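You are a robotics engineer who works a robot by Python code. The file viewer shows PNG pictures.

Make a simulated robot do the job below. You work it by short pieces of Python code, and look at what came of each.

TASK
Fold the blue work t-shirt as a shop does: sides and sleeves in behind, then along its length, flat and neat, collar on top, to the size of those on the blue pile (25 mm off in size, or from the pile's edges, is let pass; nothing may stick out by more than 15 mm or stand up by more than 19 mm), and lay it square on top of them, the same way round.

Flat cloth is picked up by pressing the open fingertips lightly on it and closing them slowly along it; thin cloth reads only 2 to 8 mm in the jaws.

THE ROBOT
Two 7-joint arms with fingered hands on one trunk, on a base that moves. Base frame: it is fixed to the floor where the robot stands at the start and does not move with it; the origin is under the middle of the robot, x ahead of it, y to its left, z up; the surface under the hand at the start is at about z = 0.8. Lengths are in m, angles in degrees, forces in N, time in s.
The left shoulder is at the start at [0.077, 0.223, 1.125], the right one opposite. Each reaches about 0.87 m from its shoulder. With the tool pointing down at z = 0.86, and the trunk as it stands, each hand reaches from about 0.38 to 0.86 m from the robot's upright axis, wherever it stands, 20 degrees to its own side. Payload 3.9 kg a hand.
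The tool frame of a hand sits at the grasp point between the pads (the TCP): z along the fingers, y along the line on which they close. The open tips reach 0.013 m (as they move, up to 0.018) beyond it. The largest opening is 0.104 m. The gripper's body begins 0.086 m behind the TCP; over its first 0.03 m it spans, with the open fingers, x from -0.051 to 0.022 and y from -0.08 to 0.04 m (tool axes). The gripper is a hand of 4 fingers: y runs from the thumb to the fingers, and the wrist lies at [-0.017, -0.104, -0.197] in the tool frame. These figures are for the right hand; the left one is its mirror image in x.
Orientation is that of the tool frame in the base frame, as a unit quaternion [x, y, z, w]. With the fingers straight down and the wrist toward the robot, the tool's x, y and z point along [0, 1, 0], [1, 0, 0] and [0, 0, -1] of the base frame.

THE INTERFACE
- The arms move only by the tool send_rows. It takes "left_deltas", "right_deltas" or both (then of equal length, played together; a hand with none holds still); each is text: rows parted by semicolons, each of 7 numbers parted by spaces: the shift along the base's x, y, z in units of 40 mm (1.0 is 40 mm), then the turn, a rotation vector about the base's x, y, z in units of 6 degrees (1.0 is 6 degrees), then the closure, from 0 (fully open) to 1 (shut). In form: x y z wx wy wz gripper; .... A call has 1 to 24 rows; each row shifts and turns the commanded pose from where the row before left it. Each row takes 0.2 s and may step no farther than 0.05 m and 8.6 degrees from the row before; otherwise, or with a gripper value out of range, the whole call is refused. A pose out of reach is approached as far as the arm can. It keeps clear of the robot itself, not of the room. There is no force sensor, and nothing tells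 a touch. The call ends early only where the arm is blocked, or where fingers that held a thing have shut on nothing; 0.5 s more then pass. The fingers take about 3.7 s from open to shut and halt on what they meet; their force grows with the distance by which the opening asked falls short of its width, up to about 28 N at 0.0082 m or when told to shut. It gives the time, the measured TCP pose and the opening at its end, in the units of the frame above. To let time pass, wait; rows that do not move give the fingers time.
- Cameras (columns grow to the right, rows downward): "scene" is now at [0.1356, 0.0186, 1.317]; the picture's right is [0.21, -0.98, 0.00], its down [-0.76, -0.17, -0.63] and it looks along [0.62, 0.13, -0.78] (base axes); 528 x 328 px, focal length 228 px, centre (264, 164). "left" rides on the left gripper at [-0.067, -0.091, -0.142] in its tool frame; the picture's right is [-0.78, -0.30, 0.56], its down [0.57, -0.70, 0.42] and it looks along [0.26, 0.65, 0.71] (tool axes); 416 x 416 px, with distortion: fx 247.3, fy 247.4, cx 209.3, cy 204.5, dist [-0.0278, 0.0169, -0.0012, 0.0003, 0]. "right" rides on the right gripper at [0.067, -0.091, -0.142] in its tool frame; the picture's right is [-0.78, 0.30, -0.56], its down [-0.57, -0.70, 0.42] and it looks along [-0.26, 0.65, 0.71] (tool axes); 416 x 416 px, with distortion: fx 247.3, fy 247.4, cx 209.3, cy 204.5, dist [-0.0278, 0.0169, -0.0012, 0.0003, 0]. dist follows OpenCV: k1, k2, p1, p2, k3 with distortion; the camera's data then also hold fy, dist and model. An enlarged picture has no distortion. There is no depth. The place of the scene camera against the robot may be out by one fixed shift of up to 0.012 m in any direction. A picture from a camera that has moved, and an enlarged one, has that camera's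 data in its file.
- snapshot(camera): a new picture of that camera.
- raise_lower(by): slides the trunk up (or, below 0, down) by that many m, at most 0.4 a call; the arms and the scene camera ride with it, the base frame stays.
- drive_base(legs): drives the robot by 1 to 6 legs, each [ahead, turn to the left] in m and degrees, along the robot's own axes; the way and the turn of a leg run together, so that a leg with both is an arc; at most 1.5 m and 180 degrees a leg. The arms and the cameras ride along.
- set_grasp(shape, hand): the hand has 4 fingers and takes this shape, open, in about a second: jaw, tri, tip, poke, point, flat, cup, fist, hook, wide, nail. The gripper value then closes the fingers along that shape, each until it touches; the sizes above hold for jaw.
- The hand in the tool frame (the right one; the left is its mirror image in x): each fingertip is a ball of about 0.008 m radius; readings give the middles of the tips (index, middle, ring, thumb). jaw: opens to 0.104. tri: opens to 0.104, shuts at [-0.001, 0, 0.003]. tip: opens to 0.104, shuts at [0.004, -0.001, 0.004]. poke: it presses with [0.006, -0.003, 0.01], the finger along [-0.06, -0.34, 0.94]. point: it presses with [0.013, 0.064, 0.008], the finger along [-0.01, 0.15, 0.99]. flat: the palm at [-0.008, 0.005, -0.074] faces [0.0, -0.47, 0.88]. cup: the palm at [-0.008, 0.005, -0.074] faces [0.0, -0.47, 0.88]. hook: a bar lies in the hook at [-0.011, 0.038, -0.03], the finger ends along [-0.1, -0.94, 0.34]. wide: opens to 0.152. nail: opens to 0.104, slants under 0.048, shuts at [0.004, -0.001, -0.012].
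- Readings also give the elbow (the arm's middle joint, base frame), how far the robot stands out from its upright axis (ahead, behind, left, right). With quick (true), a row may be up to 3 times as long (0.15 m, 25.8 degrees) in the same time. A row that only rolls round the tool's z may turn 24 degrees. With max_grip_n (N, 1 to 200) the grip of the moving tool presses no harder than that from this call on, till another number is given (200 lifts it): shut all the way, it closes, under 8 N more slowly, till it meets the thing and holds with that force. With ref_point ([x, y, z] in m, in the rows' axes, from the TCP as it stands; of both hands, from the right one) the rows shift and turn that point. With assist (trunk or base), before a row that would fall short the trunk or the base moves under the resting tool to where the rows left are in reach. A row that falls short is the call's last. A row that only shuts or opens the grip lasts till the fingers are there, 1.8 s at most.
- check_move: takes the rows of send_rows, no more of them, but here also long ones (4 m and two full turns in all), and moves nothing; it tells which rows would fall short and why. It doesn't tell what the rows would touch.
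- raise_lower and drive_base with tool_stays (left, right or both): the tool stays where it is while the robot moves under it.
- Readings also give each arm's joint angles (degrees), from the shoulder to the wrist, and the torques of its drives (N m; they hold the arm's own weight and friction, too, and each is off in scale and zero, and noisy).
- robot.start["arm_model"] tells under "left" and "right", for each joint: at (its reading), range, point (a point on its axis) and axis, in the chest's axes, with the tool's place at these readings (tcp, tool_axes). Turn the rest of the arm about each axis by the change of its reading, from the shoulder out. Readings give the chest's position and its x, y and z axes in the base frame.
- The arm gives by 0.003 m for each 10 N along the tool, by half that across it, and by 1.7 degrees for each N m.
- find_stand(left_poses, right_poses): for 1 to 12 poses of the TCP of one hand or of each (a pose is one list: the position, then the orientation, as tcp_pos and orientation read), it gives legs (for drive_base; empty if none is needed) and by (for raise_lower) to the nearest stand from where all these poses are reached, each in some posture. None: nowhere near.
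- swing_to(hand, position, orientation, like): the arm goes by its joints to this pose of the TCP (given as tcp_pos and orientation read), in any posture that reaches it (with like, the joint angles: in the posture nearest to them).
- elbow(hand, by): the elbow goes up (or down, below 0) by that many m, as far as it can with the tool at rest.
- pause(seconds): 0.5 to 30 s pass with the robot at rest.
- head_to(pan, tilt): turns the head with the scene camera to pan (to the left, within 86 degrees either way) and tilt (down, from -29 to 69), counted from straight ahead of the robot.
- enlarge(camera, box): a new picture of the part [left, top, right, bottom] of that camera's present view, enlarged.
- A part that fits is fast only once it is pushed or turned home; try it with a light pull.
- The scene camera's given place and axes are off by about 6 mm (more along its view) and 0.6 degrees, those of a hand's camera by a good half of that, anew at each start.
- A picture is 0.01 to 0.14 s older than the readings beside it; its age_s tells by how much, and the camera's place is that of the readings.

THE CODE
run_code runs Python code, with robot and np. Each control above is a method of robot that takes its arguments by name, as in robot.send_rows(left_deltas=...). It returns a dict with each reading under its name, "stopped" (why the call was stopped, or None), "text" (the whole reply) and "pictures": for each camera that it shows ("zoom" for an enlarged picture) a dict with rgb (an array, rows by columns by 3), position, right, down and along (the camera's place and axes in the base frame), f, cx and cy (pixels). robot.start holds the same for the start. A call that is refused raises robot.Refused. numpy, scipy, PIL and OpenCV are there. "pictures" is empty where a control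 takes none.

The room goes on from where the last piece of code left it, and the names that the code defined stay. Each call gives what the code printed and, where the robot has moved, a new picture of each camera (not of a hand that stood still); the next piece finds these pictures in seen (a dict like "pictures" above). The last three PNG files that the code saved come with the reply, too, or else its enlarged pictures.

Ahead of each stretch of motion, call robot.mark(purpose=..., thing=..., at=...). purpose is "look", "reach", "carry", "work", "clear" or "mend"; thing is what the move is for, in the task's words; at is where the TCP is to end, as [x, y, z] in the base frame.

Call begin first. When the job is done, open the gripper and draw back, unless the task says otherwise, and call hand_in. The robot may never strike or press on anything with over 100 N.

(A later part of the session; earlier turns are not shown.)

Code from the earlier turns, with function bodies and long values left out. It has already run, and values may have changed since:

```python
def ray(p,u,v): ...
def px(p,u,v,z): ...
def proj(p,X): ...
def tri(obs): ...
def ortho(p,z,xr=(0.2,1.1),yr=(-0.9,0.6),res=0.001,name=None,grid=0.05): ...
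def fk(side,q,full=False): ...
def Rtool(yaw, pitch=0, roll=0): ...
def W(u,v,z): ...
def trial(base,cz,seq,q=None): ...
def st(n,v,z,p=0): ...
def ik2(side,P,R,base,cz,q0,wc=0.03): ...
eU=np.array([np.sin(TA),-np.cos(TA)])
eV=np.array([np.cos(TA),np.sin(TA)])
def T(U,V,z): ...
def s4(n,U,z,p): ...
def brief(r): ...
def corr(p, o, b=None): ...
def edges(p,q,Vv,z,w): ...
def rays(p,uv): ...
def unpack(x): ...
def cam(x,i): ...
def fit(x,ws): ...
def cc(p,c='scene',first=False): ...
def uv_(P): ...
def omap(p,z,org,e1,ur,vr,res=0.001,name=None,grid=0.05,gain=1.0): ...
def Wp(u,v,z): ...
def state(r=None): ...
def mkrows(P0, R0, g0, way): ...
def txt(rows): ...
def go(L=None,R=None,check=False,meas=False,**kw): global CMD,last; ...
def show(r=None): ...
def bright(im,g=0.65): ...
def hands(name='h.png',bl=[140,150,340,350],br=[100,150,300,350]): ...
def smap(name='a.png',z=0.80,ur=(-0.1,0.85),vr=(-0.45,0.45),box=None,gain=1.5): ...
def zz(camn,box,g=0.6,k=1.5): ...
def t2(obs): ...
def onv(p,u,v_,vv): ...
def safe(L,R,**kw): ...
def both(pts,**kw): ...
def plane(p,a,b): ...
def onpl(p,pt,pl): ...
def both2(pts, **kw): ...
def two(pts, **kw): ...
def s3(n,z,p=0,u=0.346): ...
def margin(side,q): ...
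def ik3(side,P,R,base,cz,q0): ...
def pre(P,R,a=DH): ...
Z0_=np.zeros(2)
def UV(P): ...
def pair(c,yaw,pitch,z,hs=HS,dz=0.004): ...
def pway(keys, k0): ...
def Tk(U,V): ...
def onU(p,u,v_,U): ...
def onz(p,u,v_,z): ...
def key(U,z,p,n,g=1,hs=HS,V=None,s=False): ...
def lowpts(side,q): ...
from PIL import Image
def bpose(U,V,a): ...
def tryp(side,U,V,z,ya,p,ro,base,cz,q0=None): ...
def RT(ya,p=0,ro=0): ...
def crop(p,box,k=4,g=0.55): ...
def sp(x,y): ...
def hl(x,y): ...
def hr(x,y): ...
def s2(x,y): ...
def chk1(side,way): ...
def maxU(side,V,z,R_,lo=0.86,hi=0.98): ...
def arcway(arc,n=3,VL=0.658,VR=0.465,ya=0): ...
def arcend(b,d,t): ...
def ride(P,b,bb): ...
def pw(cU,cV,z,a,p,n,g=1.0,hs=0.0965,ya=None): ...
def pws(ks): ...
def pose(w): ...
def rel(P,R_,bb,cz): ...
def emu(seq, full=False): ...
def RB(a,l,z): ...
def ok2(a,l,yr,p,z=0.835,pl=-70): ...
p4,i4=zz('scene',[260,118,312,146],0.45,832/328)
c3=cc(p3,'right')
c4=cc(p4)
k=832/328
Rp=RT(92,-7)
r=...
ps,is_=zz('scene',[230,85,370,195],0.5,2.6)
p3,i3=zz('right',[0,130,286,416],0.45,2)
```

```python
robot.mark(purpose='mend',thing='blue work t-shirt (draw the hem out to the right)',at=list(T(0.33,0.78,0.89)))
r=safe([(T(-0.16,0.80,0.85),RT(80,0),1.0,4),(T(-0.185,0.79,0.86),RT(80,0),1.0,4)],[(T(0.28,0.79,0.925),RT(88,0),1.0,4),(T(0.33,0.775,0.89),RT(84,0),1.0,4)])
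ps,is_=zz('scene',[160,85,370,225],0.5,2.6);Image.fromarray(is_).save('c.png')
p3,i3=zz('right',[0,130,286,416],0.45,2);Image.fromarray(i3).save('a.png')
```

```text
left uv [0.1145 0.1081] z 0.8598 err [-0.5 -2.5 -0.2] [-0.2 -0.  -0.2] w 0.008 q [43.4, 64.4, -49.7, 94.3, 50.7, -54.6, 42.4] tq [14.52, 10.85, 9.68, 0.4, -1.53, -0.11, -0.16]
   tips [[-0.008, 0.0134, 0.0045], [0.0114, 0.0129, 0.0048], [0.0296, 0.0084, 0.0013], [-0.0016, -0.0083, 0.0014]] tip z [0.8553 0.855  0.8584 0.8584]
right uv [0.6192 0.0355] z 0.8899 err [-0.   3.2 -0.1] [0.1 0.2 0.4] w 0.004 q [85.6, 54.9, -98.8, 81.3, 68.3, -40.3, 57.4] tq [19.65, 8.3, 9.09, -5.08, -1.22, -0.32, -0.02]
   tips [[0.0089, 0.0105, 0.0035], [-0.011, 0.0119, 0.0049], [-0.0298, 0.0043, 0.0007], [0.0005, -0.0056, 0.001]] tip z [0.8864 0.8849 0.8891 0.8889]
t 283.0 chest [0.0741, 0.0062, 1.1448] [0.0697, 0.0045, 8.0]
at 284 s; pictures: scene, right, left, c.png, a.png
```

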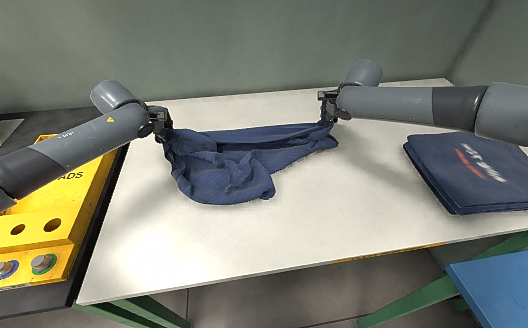

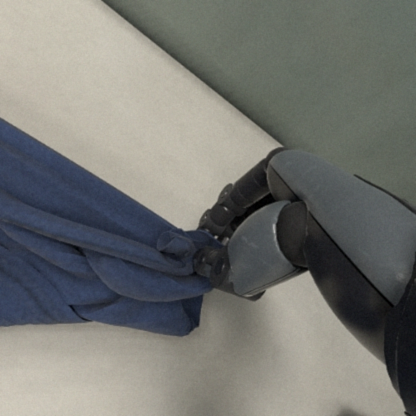

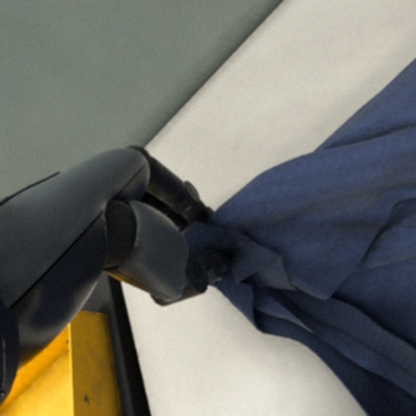

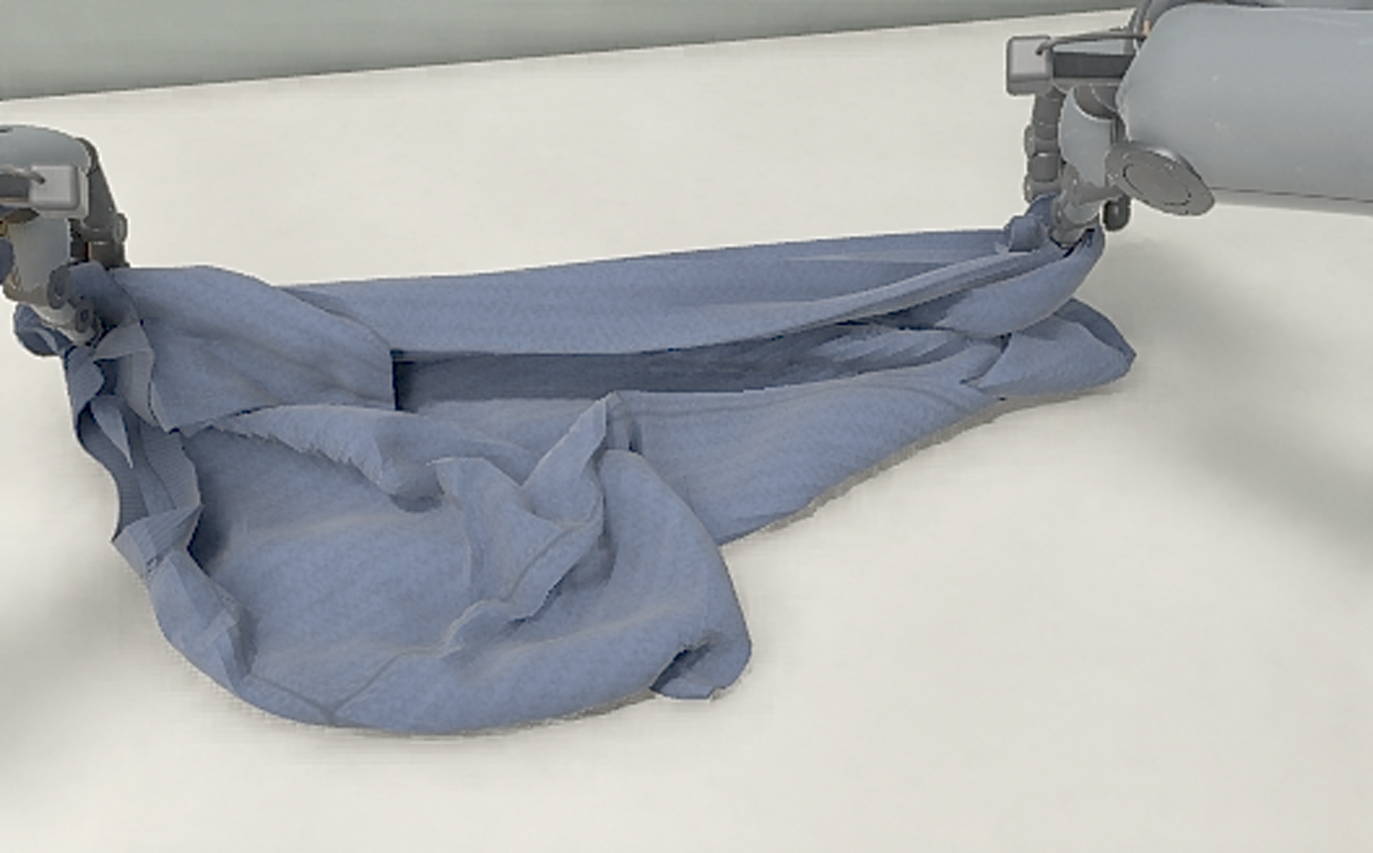

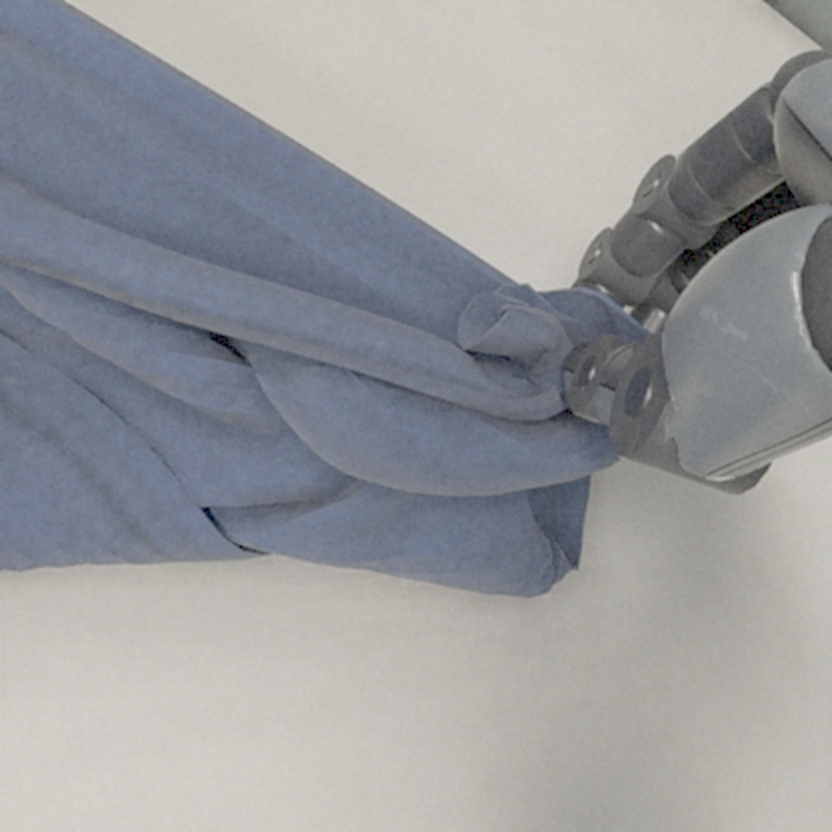

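```python
robot.mark(purpose='mend',thing='blue work t-shirt (let it hang open)',at=list(T(0.31,0.74,1.3)))
r=safe([(T(-0.175,0.78,0.92),RT(82,0),1.0,3),(T(-0.175,0.76,1.08),RT(84,5),1.0,6)],[(T(0.32,0.765,0.94),RT(84,0),1.0,3),(T(0.32,0.745,1.085),RT(84,5),1.0,6)])
if r and not r['stopped']:
    r=robot.raise_lower(by=0.22);last=r;print(r['stopped']);CMD=state();show()
ps,is_=zz('scene',[120,40,400,260],0.5,2.6);Image.fromarray(is_).save('c.png')
```

```text
left uv [0.12   0.0765] z 1.0791 err [-1.4 -2.  -0.9] [0.1 0.3 0.1] w 0.0076 q [55.7, 75.8, -37.9, 108.7, 62.5, -75.0, 47.5] tq [14.33, 8.52, 10.1, -0.11, -1.5, 0.56, 0.07]
   tips [[-0.008, 0.0134, 0.0045], [0.0114, 0.0129, 0.0048], [0.0296, 0.0084, 0.0013], [0.0006, -0.0082, 0.0004]] tip z [1.0757 1.0754 1.0786 1.078 ]
right uv [0.6073 0.0063] z 1.0851 err [-0.   1.5  0.1] [ 0.1  0.2 -0.1] w 0.0032 q [100.9, 68.4, -91.7, 95.4, 77.0, -55.0, 53.9] tq [18.0, 5.03, 10.97, -4.46, -1.26, 0.28, 0.07]
   tips [[0.0073, 0.0102, 0.0039], [-0.011, 0.0119, 0.0049], [-0.0295, 0.0027, -0.0003], [0.0005, -0.0056, 0.001]] tip z [1.0821 1.0812 1.0856 1.0836]
t 286.8 chest [0.0743, 0.0064, 1.1447] [0.0697, 0.0045, 8.0]
None
left uv [0.1202 0.0768] z 1.2984 err [0. 0. 0.] [0. 0. 0.] w 0.0076 q [56.5, 76.4, -38.9, 108.7, 63.0, -74.6, 47.7] tq [15.06, 8.47, 10.08, -0.13, -1.38, 0.35, 0.07]
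   tips [[-0.008, 0.0134, 0.0045], [0.0114, 0.0129, 0.0048], [0.0296, 0.0084, 0.0013], [0.0006, -0.0082, 0.0004]] tip z [1.295  1.2947 1.2979 1.2973]
right uv [0.6073 0.0066] z 1.3046 err [0. 0. 0.] [0. 0. 0.] w 0.0032 q [101.9, 68.4, -92.9, 95.4, 77.6, -54.6, 53.9] tq [18.86, 4.84, 11.07, -4.81, -1.23, 0.18, 0.07]
   tips [[0.0073, 0.0102, 0.0039], [-0.011, 0.0119, 0.0049], [-0.0295, 0.0027, -0.0003], [0.0005, -0.0056, 0.001]] tip z [1.3016 1.3007 1.3051 1.3031]
t 290.1 chest [0.0748, 0.0068, 1.3632] [0.0697, 0.0045, 8.0]
at 290 s; pictures: scene, right, left, c.png
```

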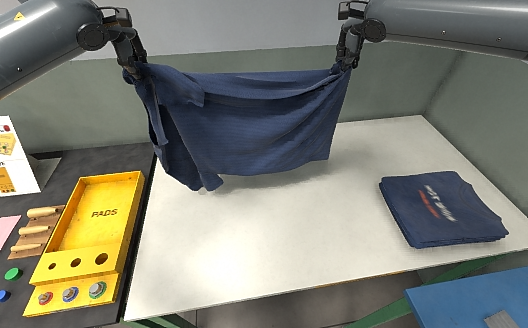

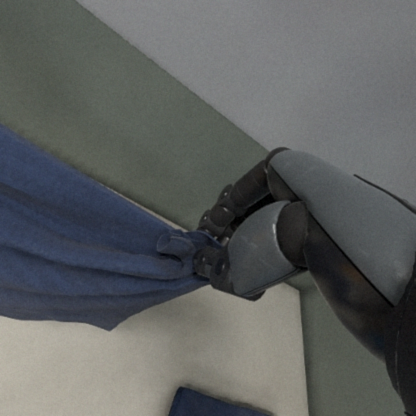

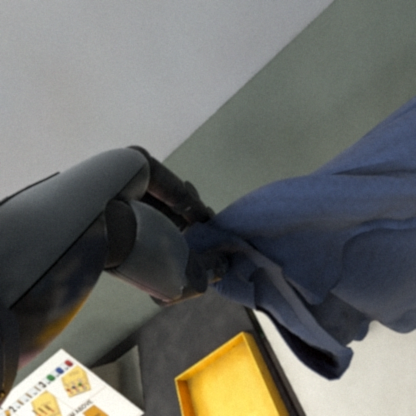

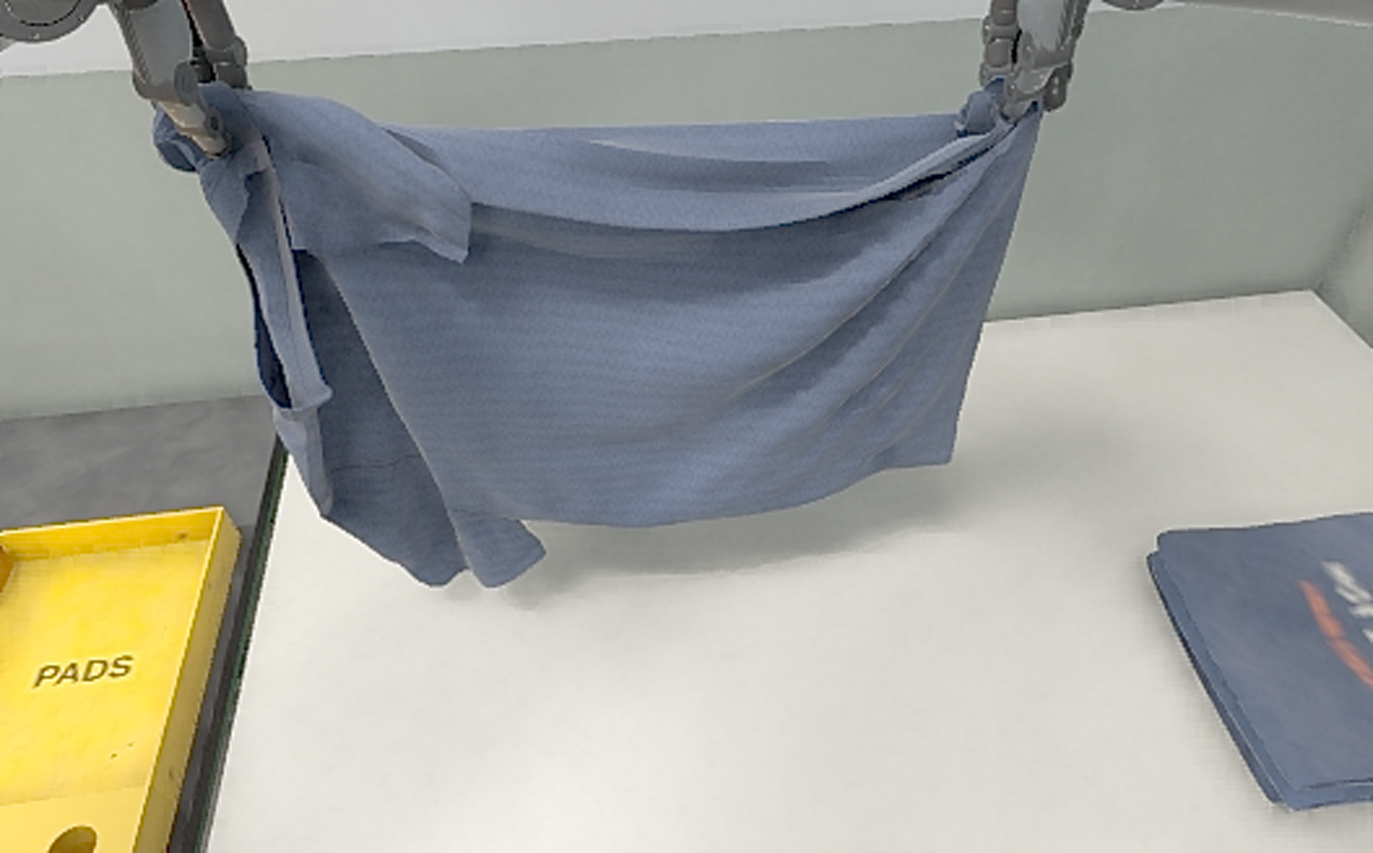

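```python
b1=tuple(last['robot x, y, heading']);cz1=last['chest position'][2]
e_=np.array([np.cos(np.radians(-5)),np.sin(np.radians(-5))]);n_=np.array([-e_[1],e_[0]]);C0=np.array([0.08,0.71])
def S(a,b,z): return T(*(C0+a*e_+b*n_),z)
def sw(b,z,p,n,g=1.0,aL=-0.17,aR=0.325): return (S(aL,b,z-0.004),RT(85,p),g,n),(S(aR,b,z),RT(85,p),g,n)
def sws(ks):
    w=[sw(*k) for k in ks];return [x[0] for x in w],[x[1] for x in w]
LA,RA=sws([(-0.05,1.345,-5,4),(-0.20,1.355,-22,5),(-0.275,1.345,-30,4)])
LB,RB_=sws([(-0.235,1.29,-28,3),(-0.20,1.235,-25,3),(-0.13,1.16,-18,4),(-0.05,1.085,-12,4)])
LC,RC=sws([(0.05,0.985,-10,4),(0.14,0.89,-8,4),(0.20,0.835,-5,4)])
b2=arcend(b1,0.135,4)
seq=[(b1,cz1,l[:2],r[:2]) for l,r in zip(LA+LB,RA+RB_)]+[(b1,1.14,LB[-1][:2],RB_[-1][:2]),(b2,1.14,LB[-1][:2],RB_[-1][:2])]+[(b2,1.14,l[:2],r[:2]) for l,r in zip(LC,RC)]
print(emu(seq,True))
# hanging depth
ps,is_=zz('scene',[120,40,400,260],0.5,2.6);cS=cc(ps)
def onV(p,u,v_,V):
    o,dd=ray(p,u,v_);t=(V-o[:2]@eV)/(dd[:2]@eV);return UV(o+t*dd)[0]
for nm,q_ in (('hem near corner',(950,463)),('mid bottom',(640,527)),('sleeve',(440,585)),('sleeve2',(495,587)),('shoulder tip',(328,515)),('near neck',(328,395))): print(nm,onV(cS,q_[0]/2.6,q_[1]/2.6,0.752))
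```

```text
every row is in reach
hem near corner [0.3633 0.752  0.9431]
mid bottom [0.0598 0.752  0.8968]
sleeve [-0.1431  0.752   0.8398]
sleeve2 [-0.0912  0.752   0.826 ]
shoulder tip [-0.2151  0.752   0.961 ]
near neck [-0.1736  0.752   1.0996]
at 291 s; pictures: scene, 614_zoom.png
```

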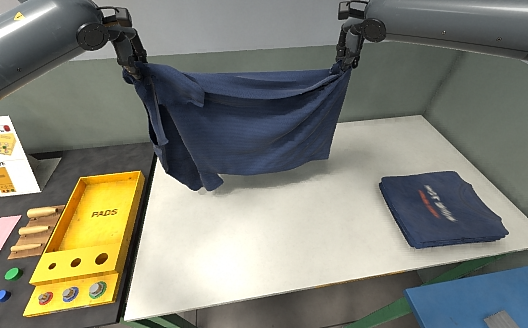

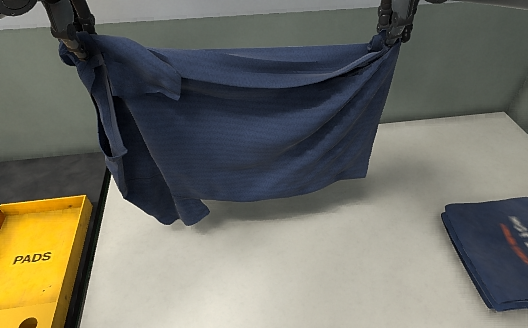

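```python
LA,RA=sws([(-0.04,1.315,-5,5),(-0.20,1.32,-22,6),(-0.275,1.315,-30,5)])
LB,RB_=sws([(-0.265,1.29,-30,2),(-0.245,1.25,-28,2),(-0.215,1.19,-25,3),(-0.17,1.13,-20,3),(-0.085,1.045,-14,4)])
LC,RC=sws([(0.0,0.965,-10,4),(0.09,0.88,-8,4),(0.145,0.835,-5,4)])
seq=[(b1,cz1,l[:2],r[:2]) for l,r in zip(LA+LB,RA+RB_)]+[(b1,1.16,LB[-1][:2],RB_[-1][:2]),(b2,1.16,LB[-1][:2],RB_[-1][:2])]+[(b2,1.16,l[:2],r[:2]) for l,r in zip(LC,RC)]
t=emu(seq,True);print(t)
if t.startswith('every'):
    robot.mark(purpose='mend',thing='blue work t-shirt (lay it out flat, face down)',at=list(RC[-1][0]))
    r=safe(LA,RA)
    if r and not r['stopped']: r=safe(LB,RB_)
    ps,is_=zz('scene',[90,110,450,328],0.5,2.6);Image.fromarray(is_).save('c.png')
```

```text
left hand would fall short: row 10 (row 10: joint 4, 6 at its end (1 is at the shoulder); short by 0.008 m and 0.0 degrees; another posture of the arm reaches the last pose; with assist the robot looks for a place from which the rows are in reach)
at 291 s; pictures: scene
```

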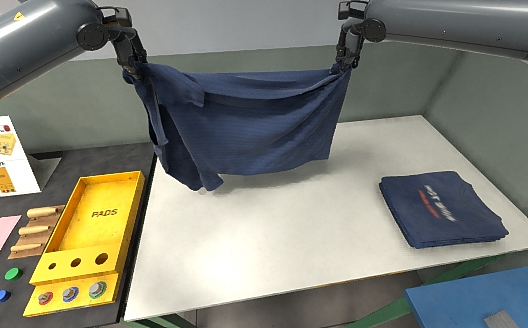

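```python
LB,RB_=sws([(-0.265,1.29,-30,2),(-0.245,1.25,-28,2),(-0.215,1.19,-25,3),(-0.17,1.13,-20,3),(-0.05,1.012,-14,5)])
LC,RC=sws([(0.02,0.945,-10,3),(0.09,0.88,-8,3),(0.145,0.835,-5,4)])
seq=[(b1,cz1,l[:2],r[:2]) for l,r in zip(LA+LB,RA+RB_)]+[(b1,1.16,LB[-1][:2],RB_[-1][:2]),(b2,1.16,LB[-1][:2],RB_[-1][:2])]+[(b2,1.16,l[:2],r[:2]) for l,r in zip(LC,RC)]
t=emu(seq,True);print(t)
if t.startswith('every'):
    robot.mark(purpose='mend',thing='blue work t-shirt (lay it out flat, face down)',at=list(RC[-1][0]))
    r=safe(LA,RA)
    if r and not r['stopped']: r=safe(LB,RB_)
    ps,is_=zz('scene',[90,110,450,328],0.5,2.6);Image.fromarray(is_).save('c.png')
```

```text
every row is in reach
left uv [ 0.1431 -0.2363] z 1.3115 err [-0.8  0.4  0.5] [-0.1 -0.5  0.1] w 0.0056 q [56.2, 89.7, -17.9, 142.2, 115.5, -102.7, 75.6] tq [8.79, 4.87, 6.33, -3.67, -0.99, -0.13, 0.02]
   tips [[-0.0077, 0.0106, 0.0033], [0.0102, 0.0129, 0.0038], [0.0299, 0.0068, 0.0012], [0.0007, -0.0098, 0.0018]] tip z [1.3034 1.3018 1.307  1.3148]
right uv [ 0.6275 -0.3368] z 1.3163 err [-0.8  0.7  1.3] [ 0.2 -0.3  0. ] w 0.002 q [107.7, 112.7, -83.3, 133.5, 114.6, -91.2, 39.1] tq [7.6, -0.98, 8.81, -4.7, -1.08, -0.13, 0.02]
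   tips [[0.007, 0.0093, 0.0042], [-0.0109, 0.0106, 0.0046], [-0.0295, 0.0027, -0.0003], [0.0005, -0.0056, 0.001]] tip z [1.3081 1.307  1.3151 1.3182]
t 295.0 chest [0.0743, 0.0065, 1.363] [0.0697, 0.0045, 8.0]
left uv [ 0.1885 -0.0171] z 1.0088 err [-2.   0.3  0.8] [ 0.  -0.4 -0.1] w 0.0052 q [40.5, 58.1, -56.6, 106.7, 45.1, -70.4, 61.5] tq [13.83, 7.33, 9.31, 3.07, -1.42, 0.14, 0.03]
   tips [[-0.0086, 0.0123, 0.0038], [0.0105, 0.0122, 0.0053], [0.0299, 0.0068, 0.0012], [-0.0006, -0.0096, 0.003]] tip z [1.0022 1.0008 1.006  1.0081]
right uv [ 0.6736 -0.118 ] z 1.0134 err [-2.1 -0.2  1.4] [-0.  -0.2  0.4] w 0.002 q [79.4, 71.3, -105.7, 98.7, 71.3, -38.3, 52.0] tq [16.34, 6.77, 9.22, -2.77, -1.02, 0.12, 0.06]
   tips [[0.0076, 0.0103, 0.0035], [-0.0109, 0.0106, 0.0046], [-0.0295, 0.0027, -0.0003], [0.0005, -0.0056, 0.001]] tip z [1.0075 1.0064 1.0131 1.0138]
t 298.7 chest [0.0729, 0.0061, 1.3639] [0.0697, 0.0045, 8.0]
at 299 s; pictures: scene, right, left, c.png
```

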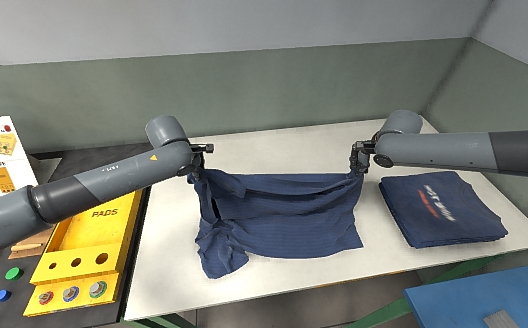

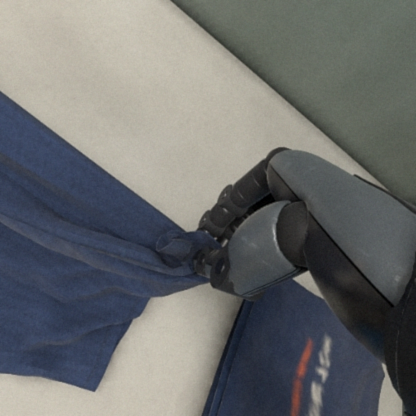

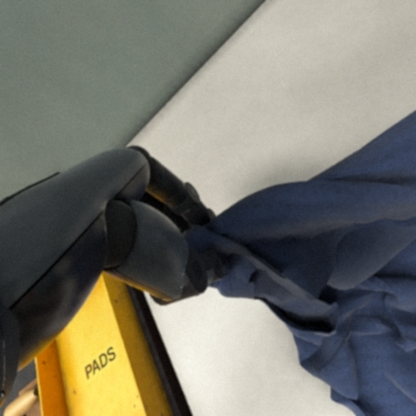

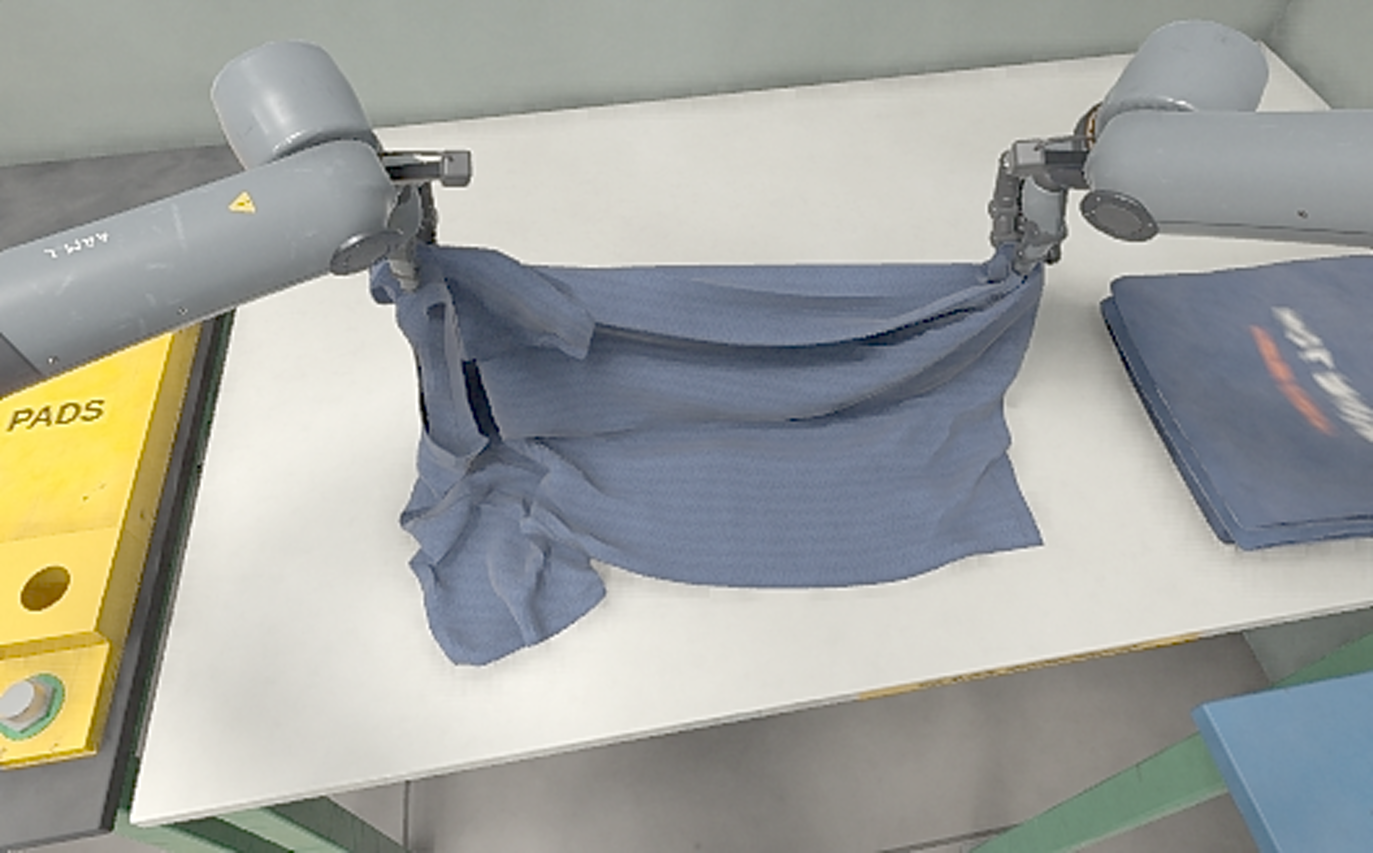

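```python
c0=dict(CMD)
r=robot.raise_lower(by=-0.2,tool_stays='both');last=r;print(r['stopped'])
r=robot.drive_base(legs=[[0.135,4]],tool_stays='both');last=r;print(r['stopped']);CMD=state()
b1=tuple(r['robot x, y, heading']);print(UV(np.r_[b1[:2],0]),b1[2]+73,[(UV(CMD[s_][0]),UV(c0[s_][0])) for s_ in CMD])
r=safe(LC,RC)
ps,is_=zz('scene',[90,90,450,328],0.5,2.6);Image.fromarray(is_).save('c.png')
```

```text
None
None
[[0.034  0.2067 0.    ]] 85.2 [(array([[-0.0939,  0.6732,  1.009 ]]), array([[-0.0937,  0.675 ,  1.008 ]])), (array([[0.3994, 0.6298, 1.0133]]), array([[0.3994, 0.6319, 1.012 ]]))]
left uv [0.2279 0.1773] z 0.8302 err [ 1.   1.9 -0.8] [-0.   0.4 -0.1] w 0.004 q [48.7, 49.7, -59.6, 94.8, 40.6, -64.8, 58.2] tq [16.1, 7.11, 9.23, 2.81, -1.48, 0.15, 0.01]
   tips [[-0.0084, 0.0124, 0.0055], [0.0105, 0.0122, 0.0053], [0.0299, 0.0068, 0.0012], [-0.0006, -0.0096, 0.003]] tip z [0.8236 0.8238 0.8284 0.8281]
right uv [0.7136 0.0761] z 0.8337 err [ 0.9  0.8 -1.3] [-0.2  0.1 -0. ] w 0.0004 q [75.8, 73.4, -101.5, 94.5, 62.9, -34.1, 57.2] tq [15.98, 7.05, 9.91, -3.35, -1.02, 0.09, 0.07]
   tips [[0.0076, 0.0103, 0.0035], [-0.0109, 0.0106, 0.0046], [-0.0295, 0.0027, -0.0003], [0.0005, -0.0056, 0.001]] tip z [0.8293 0.8282 0.8339 0.8332]
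t 310.7 chest [0.2056, 0.0297, 1.1634] [0.2075, 0.0279, 12.2]
at 311 s; pictures: scene, right, left, c.png
```

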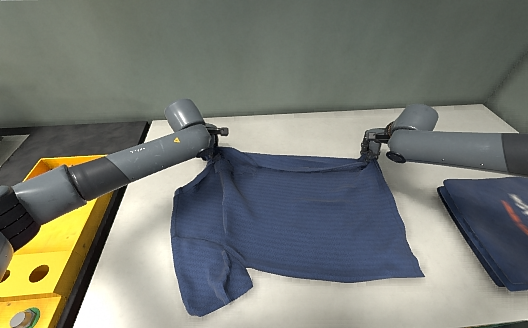

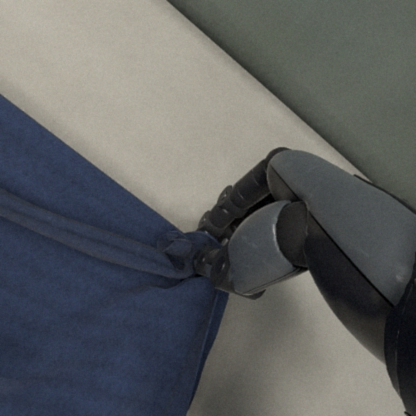

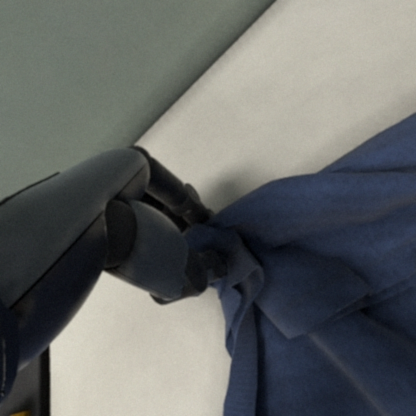

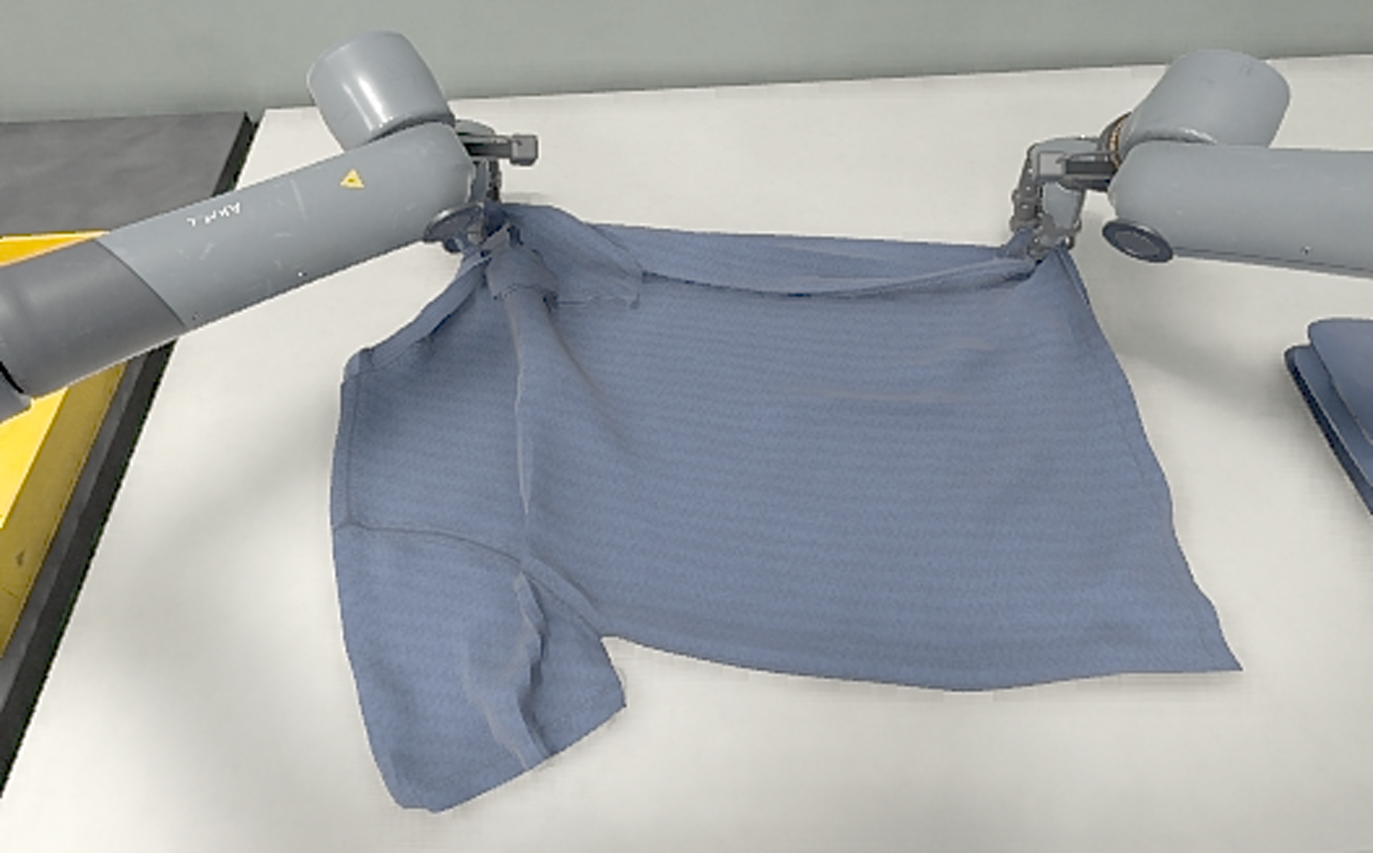

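```python
robot.mark(purpose='clear',thing='blue work t-shirt',at=list(S(-0.24,0.12,0.95)))
L=[(S(-0.17,0.152,0.824),RT(85,-3),0.85,2),(S(-0.17,0.165,0.826),RT(85,0),0.5,7),(S(-0.18,0.165,0.89),RT(85,0),0.35,3),(S(-0.25,0.13,0.96),RT(88,0),0.3,4)]
R=[(S(0.325,0.152,0.828),RT(85,-3),0.85,2),(S(0.325,0.165,0.83),RT(85,0),0.5,7),(S(0.335,0.165,0.89),RT(85,0),0.35,3),(S(0.38,0.13,0.96),RT(85,0),0.3,4)]
r=safe(L,R)
ps,is_=zz('scene',[150,110,440,328],0.5,2.6);Image.fromarray(is_).save('c.png')
omap(cc(ps),0.806,Z0_,eU,(-0.3,0.55),(0.36,1.05),res=0.0007,name='b.png',gain=2.0)
p3,i3=zz('right',[0,130,286,416],0.45,2);p5,i5=zz('left',[130,100,416,416],0.45,2)
Image.fromarray(np.hstack([i5,i3])).save('h.png')
```

```text
left uv [0.1469 0.1781] z 0.9598 err [ 0.5  1.3 -0.2] [0.3 0.  0.1] w 0.0736 q [47.8, 68.2, -47.6, 110.5, 49.7, -70.0, 56.6] tq [15.0, 6.85, 9.67, 2.01, -1.27, 0.43, 0.07]
   tips [[-0.0104, 0.0432, 0.0045], [0.0117, 0.0441, 0.0033], [0.0331, 0.0434, 0.0008], [0.0001, -0.0446, 0.0027]] tip z [0.9553 0.9566 0.9592 0.9571]
right uv [0.7638 0.0496] z 0.9597 err [ 0.2  1.1 -0.3] [-0.3  0.2 -0.1] w 0.0716 q [85.1, 90.4, -98.3, 104.6, 74.2, -38.9, 44.0] tq [14.97, 5.09, 11.21, -2.77, -0.98, 0.49, 0.09]
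   tips [[0.0114, 0.0437, 0.0047], [-0.0107, 0.0439, 0.0044], [-0.0332, 0.0432, 0.0], [-0.0003, -0.0448, 0.0025]] tip z [0.9548 0.9551 0.9596 0.9574]
t 315.3 chest [0.2057, 0.0297, 1.1629] [0.2075, 0.0279, 12.2]
at 315 s; pictures: scene, right, left, c.png, b.png, h.png
```

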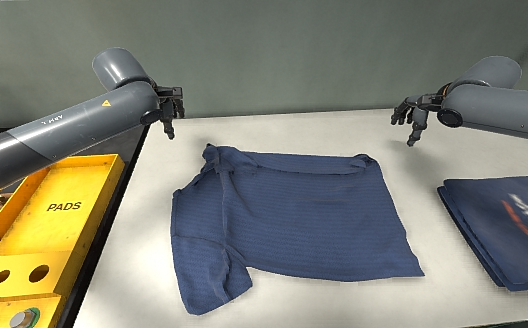

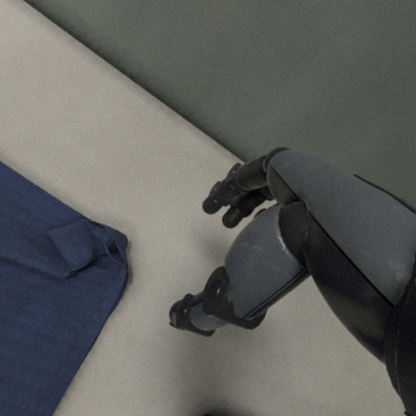

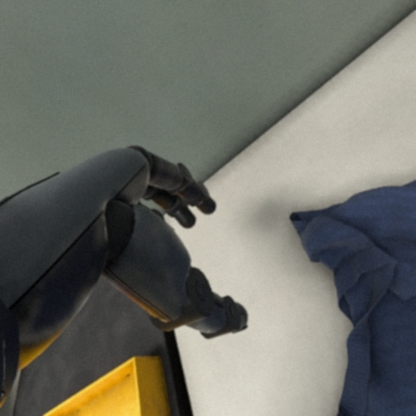

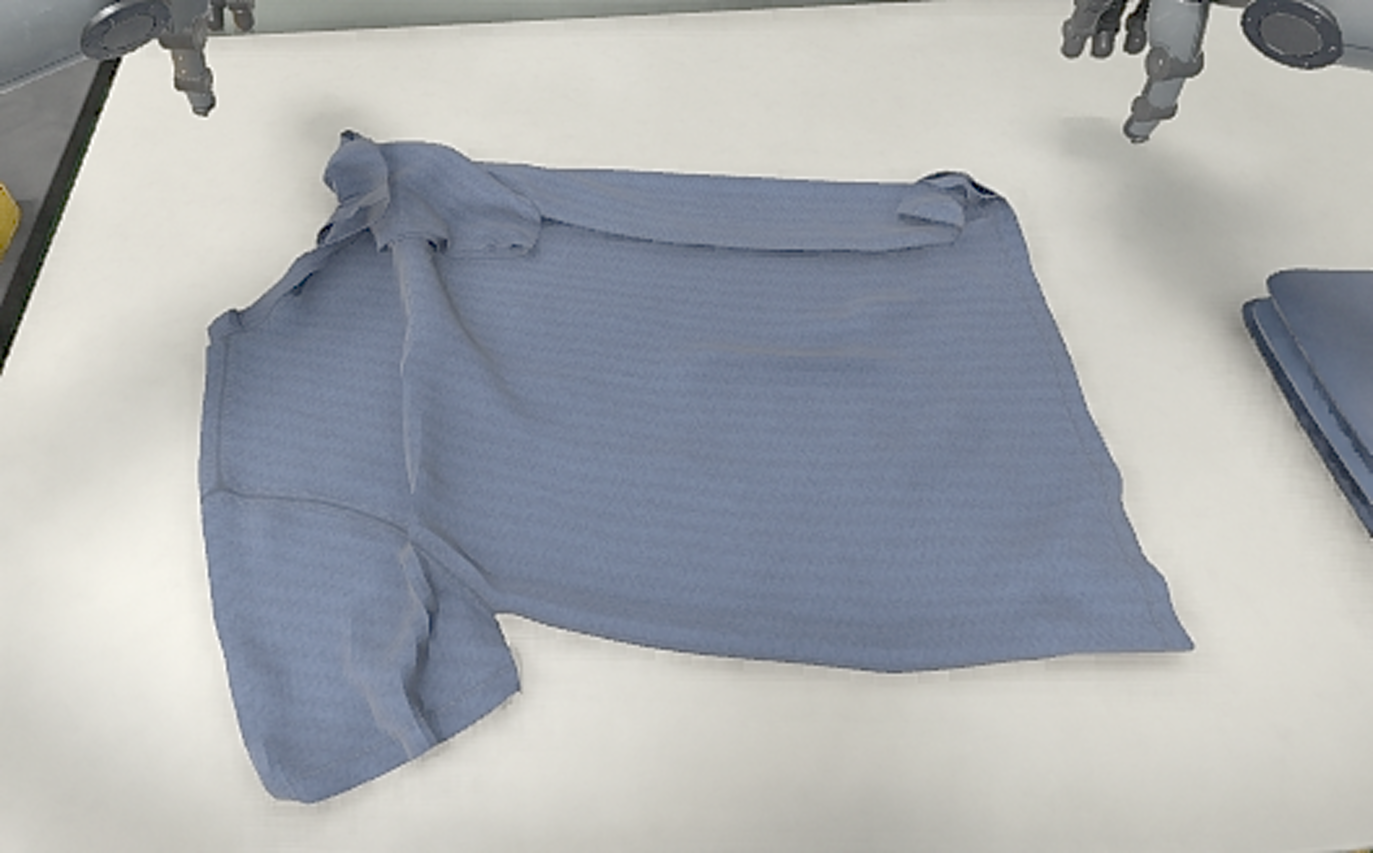

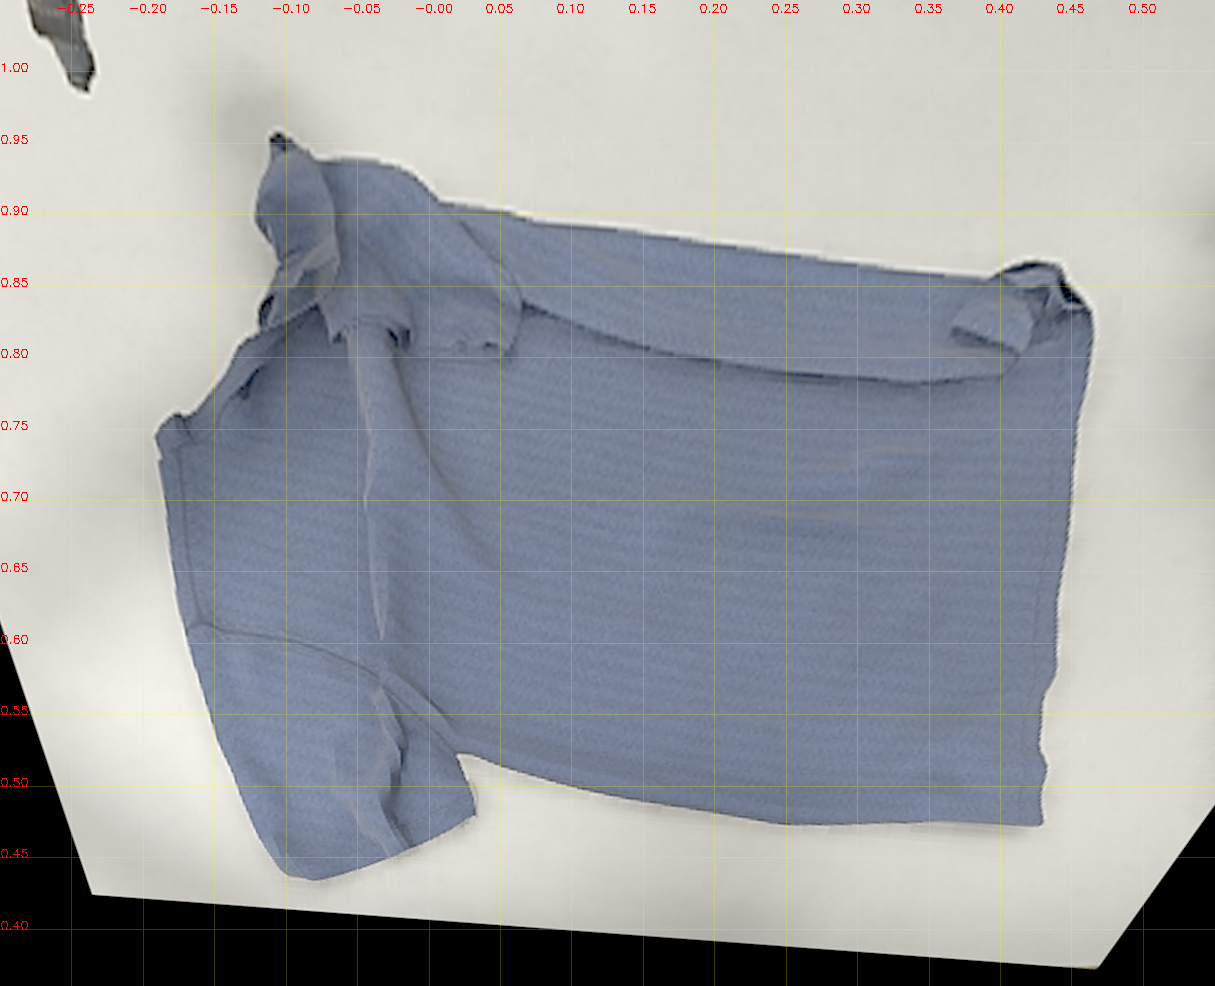

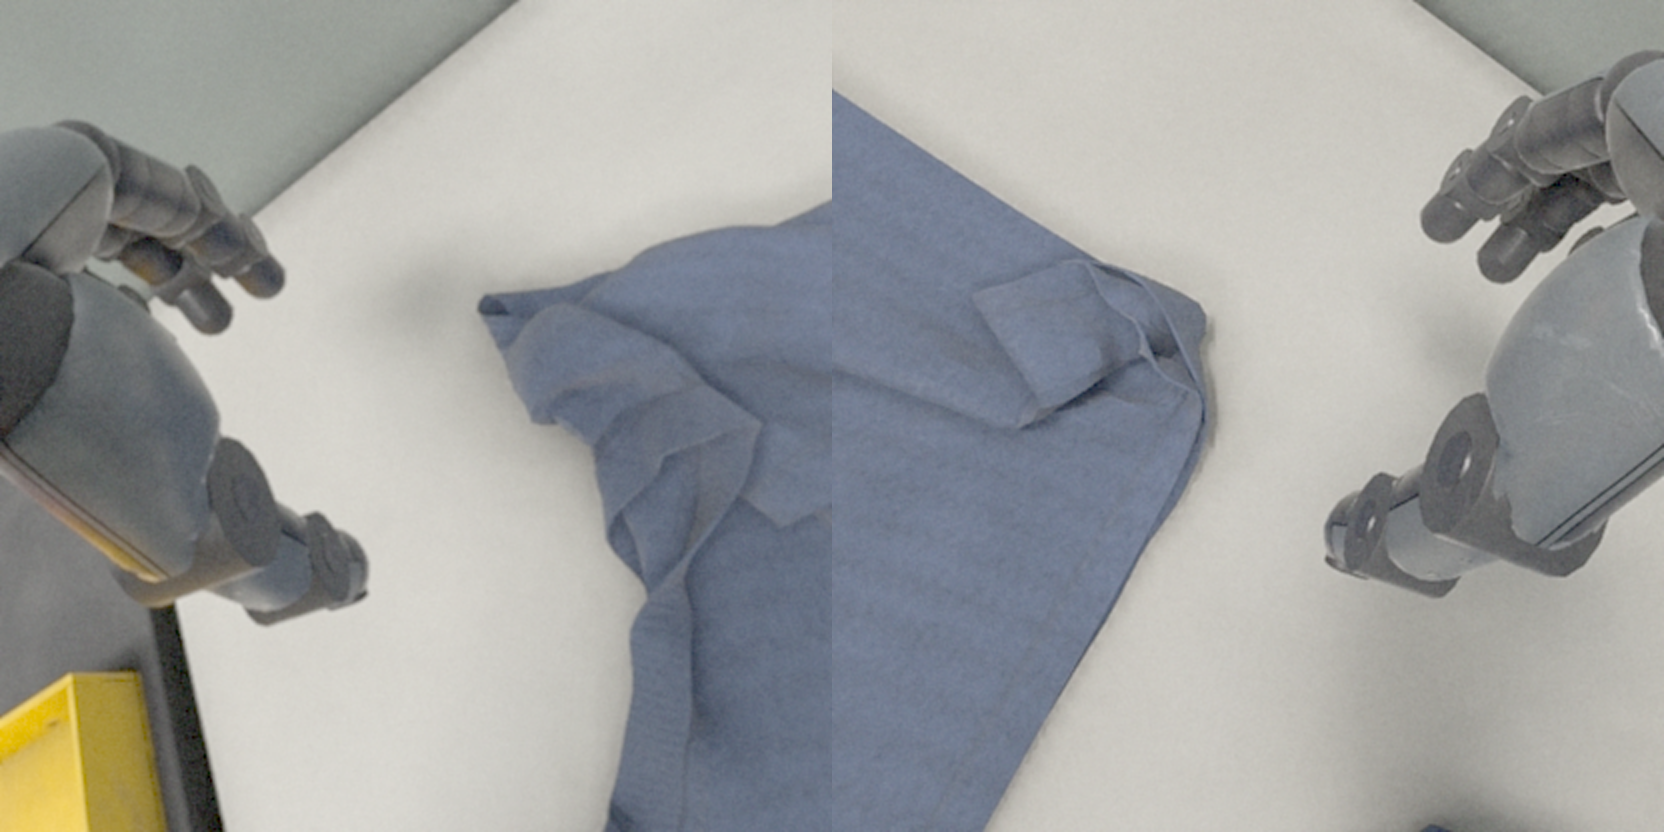

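```python
p4,i4=zz('scene',[165,138,270,205],0.42,2.6);Image.fromarray(i4).save('d.png')
p5,i5=zz('left',[280,170,416,340],0.42,2.4);Image.fromarray(i5).save('e.png')
p3,i3=zz('right',[40,200,140,300],0.42,2);p6,i6=zz('scene',[345,145,390,180],0.42,832/328);Image.fromarray(np.hstack([i3,i6[:832]])).save('f.png')
```

```text
at 315 s; pictures: d.png, e.png
```

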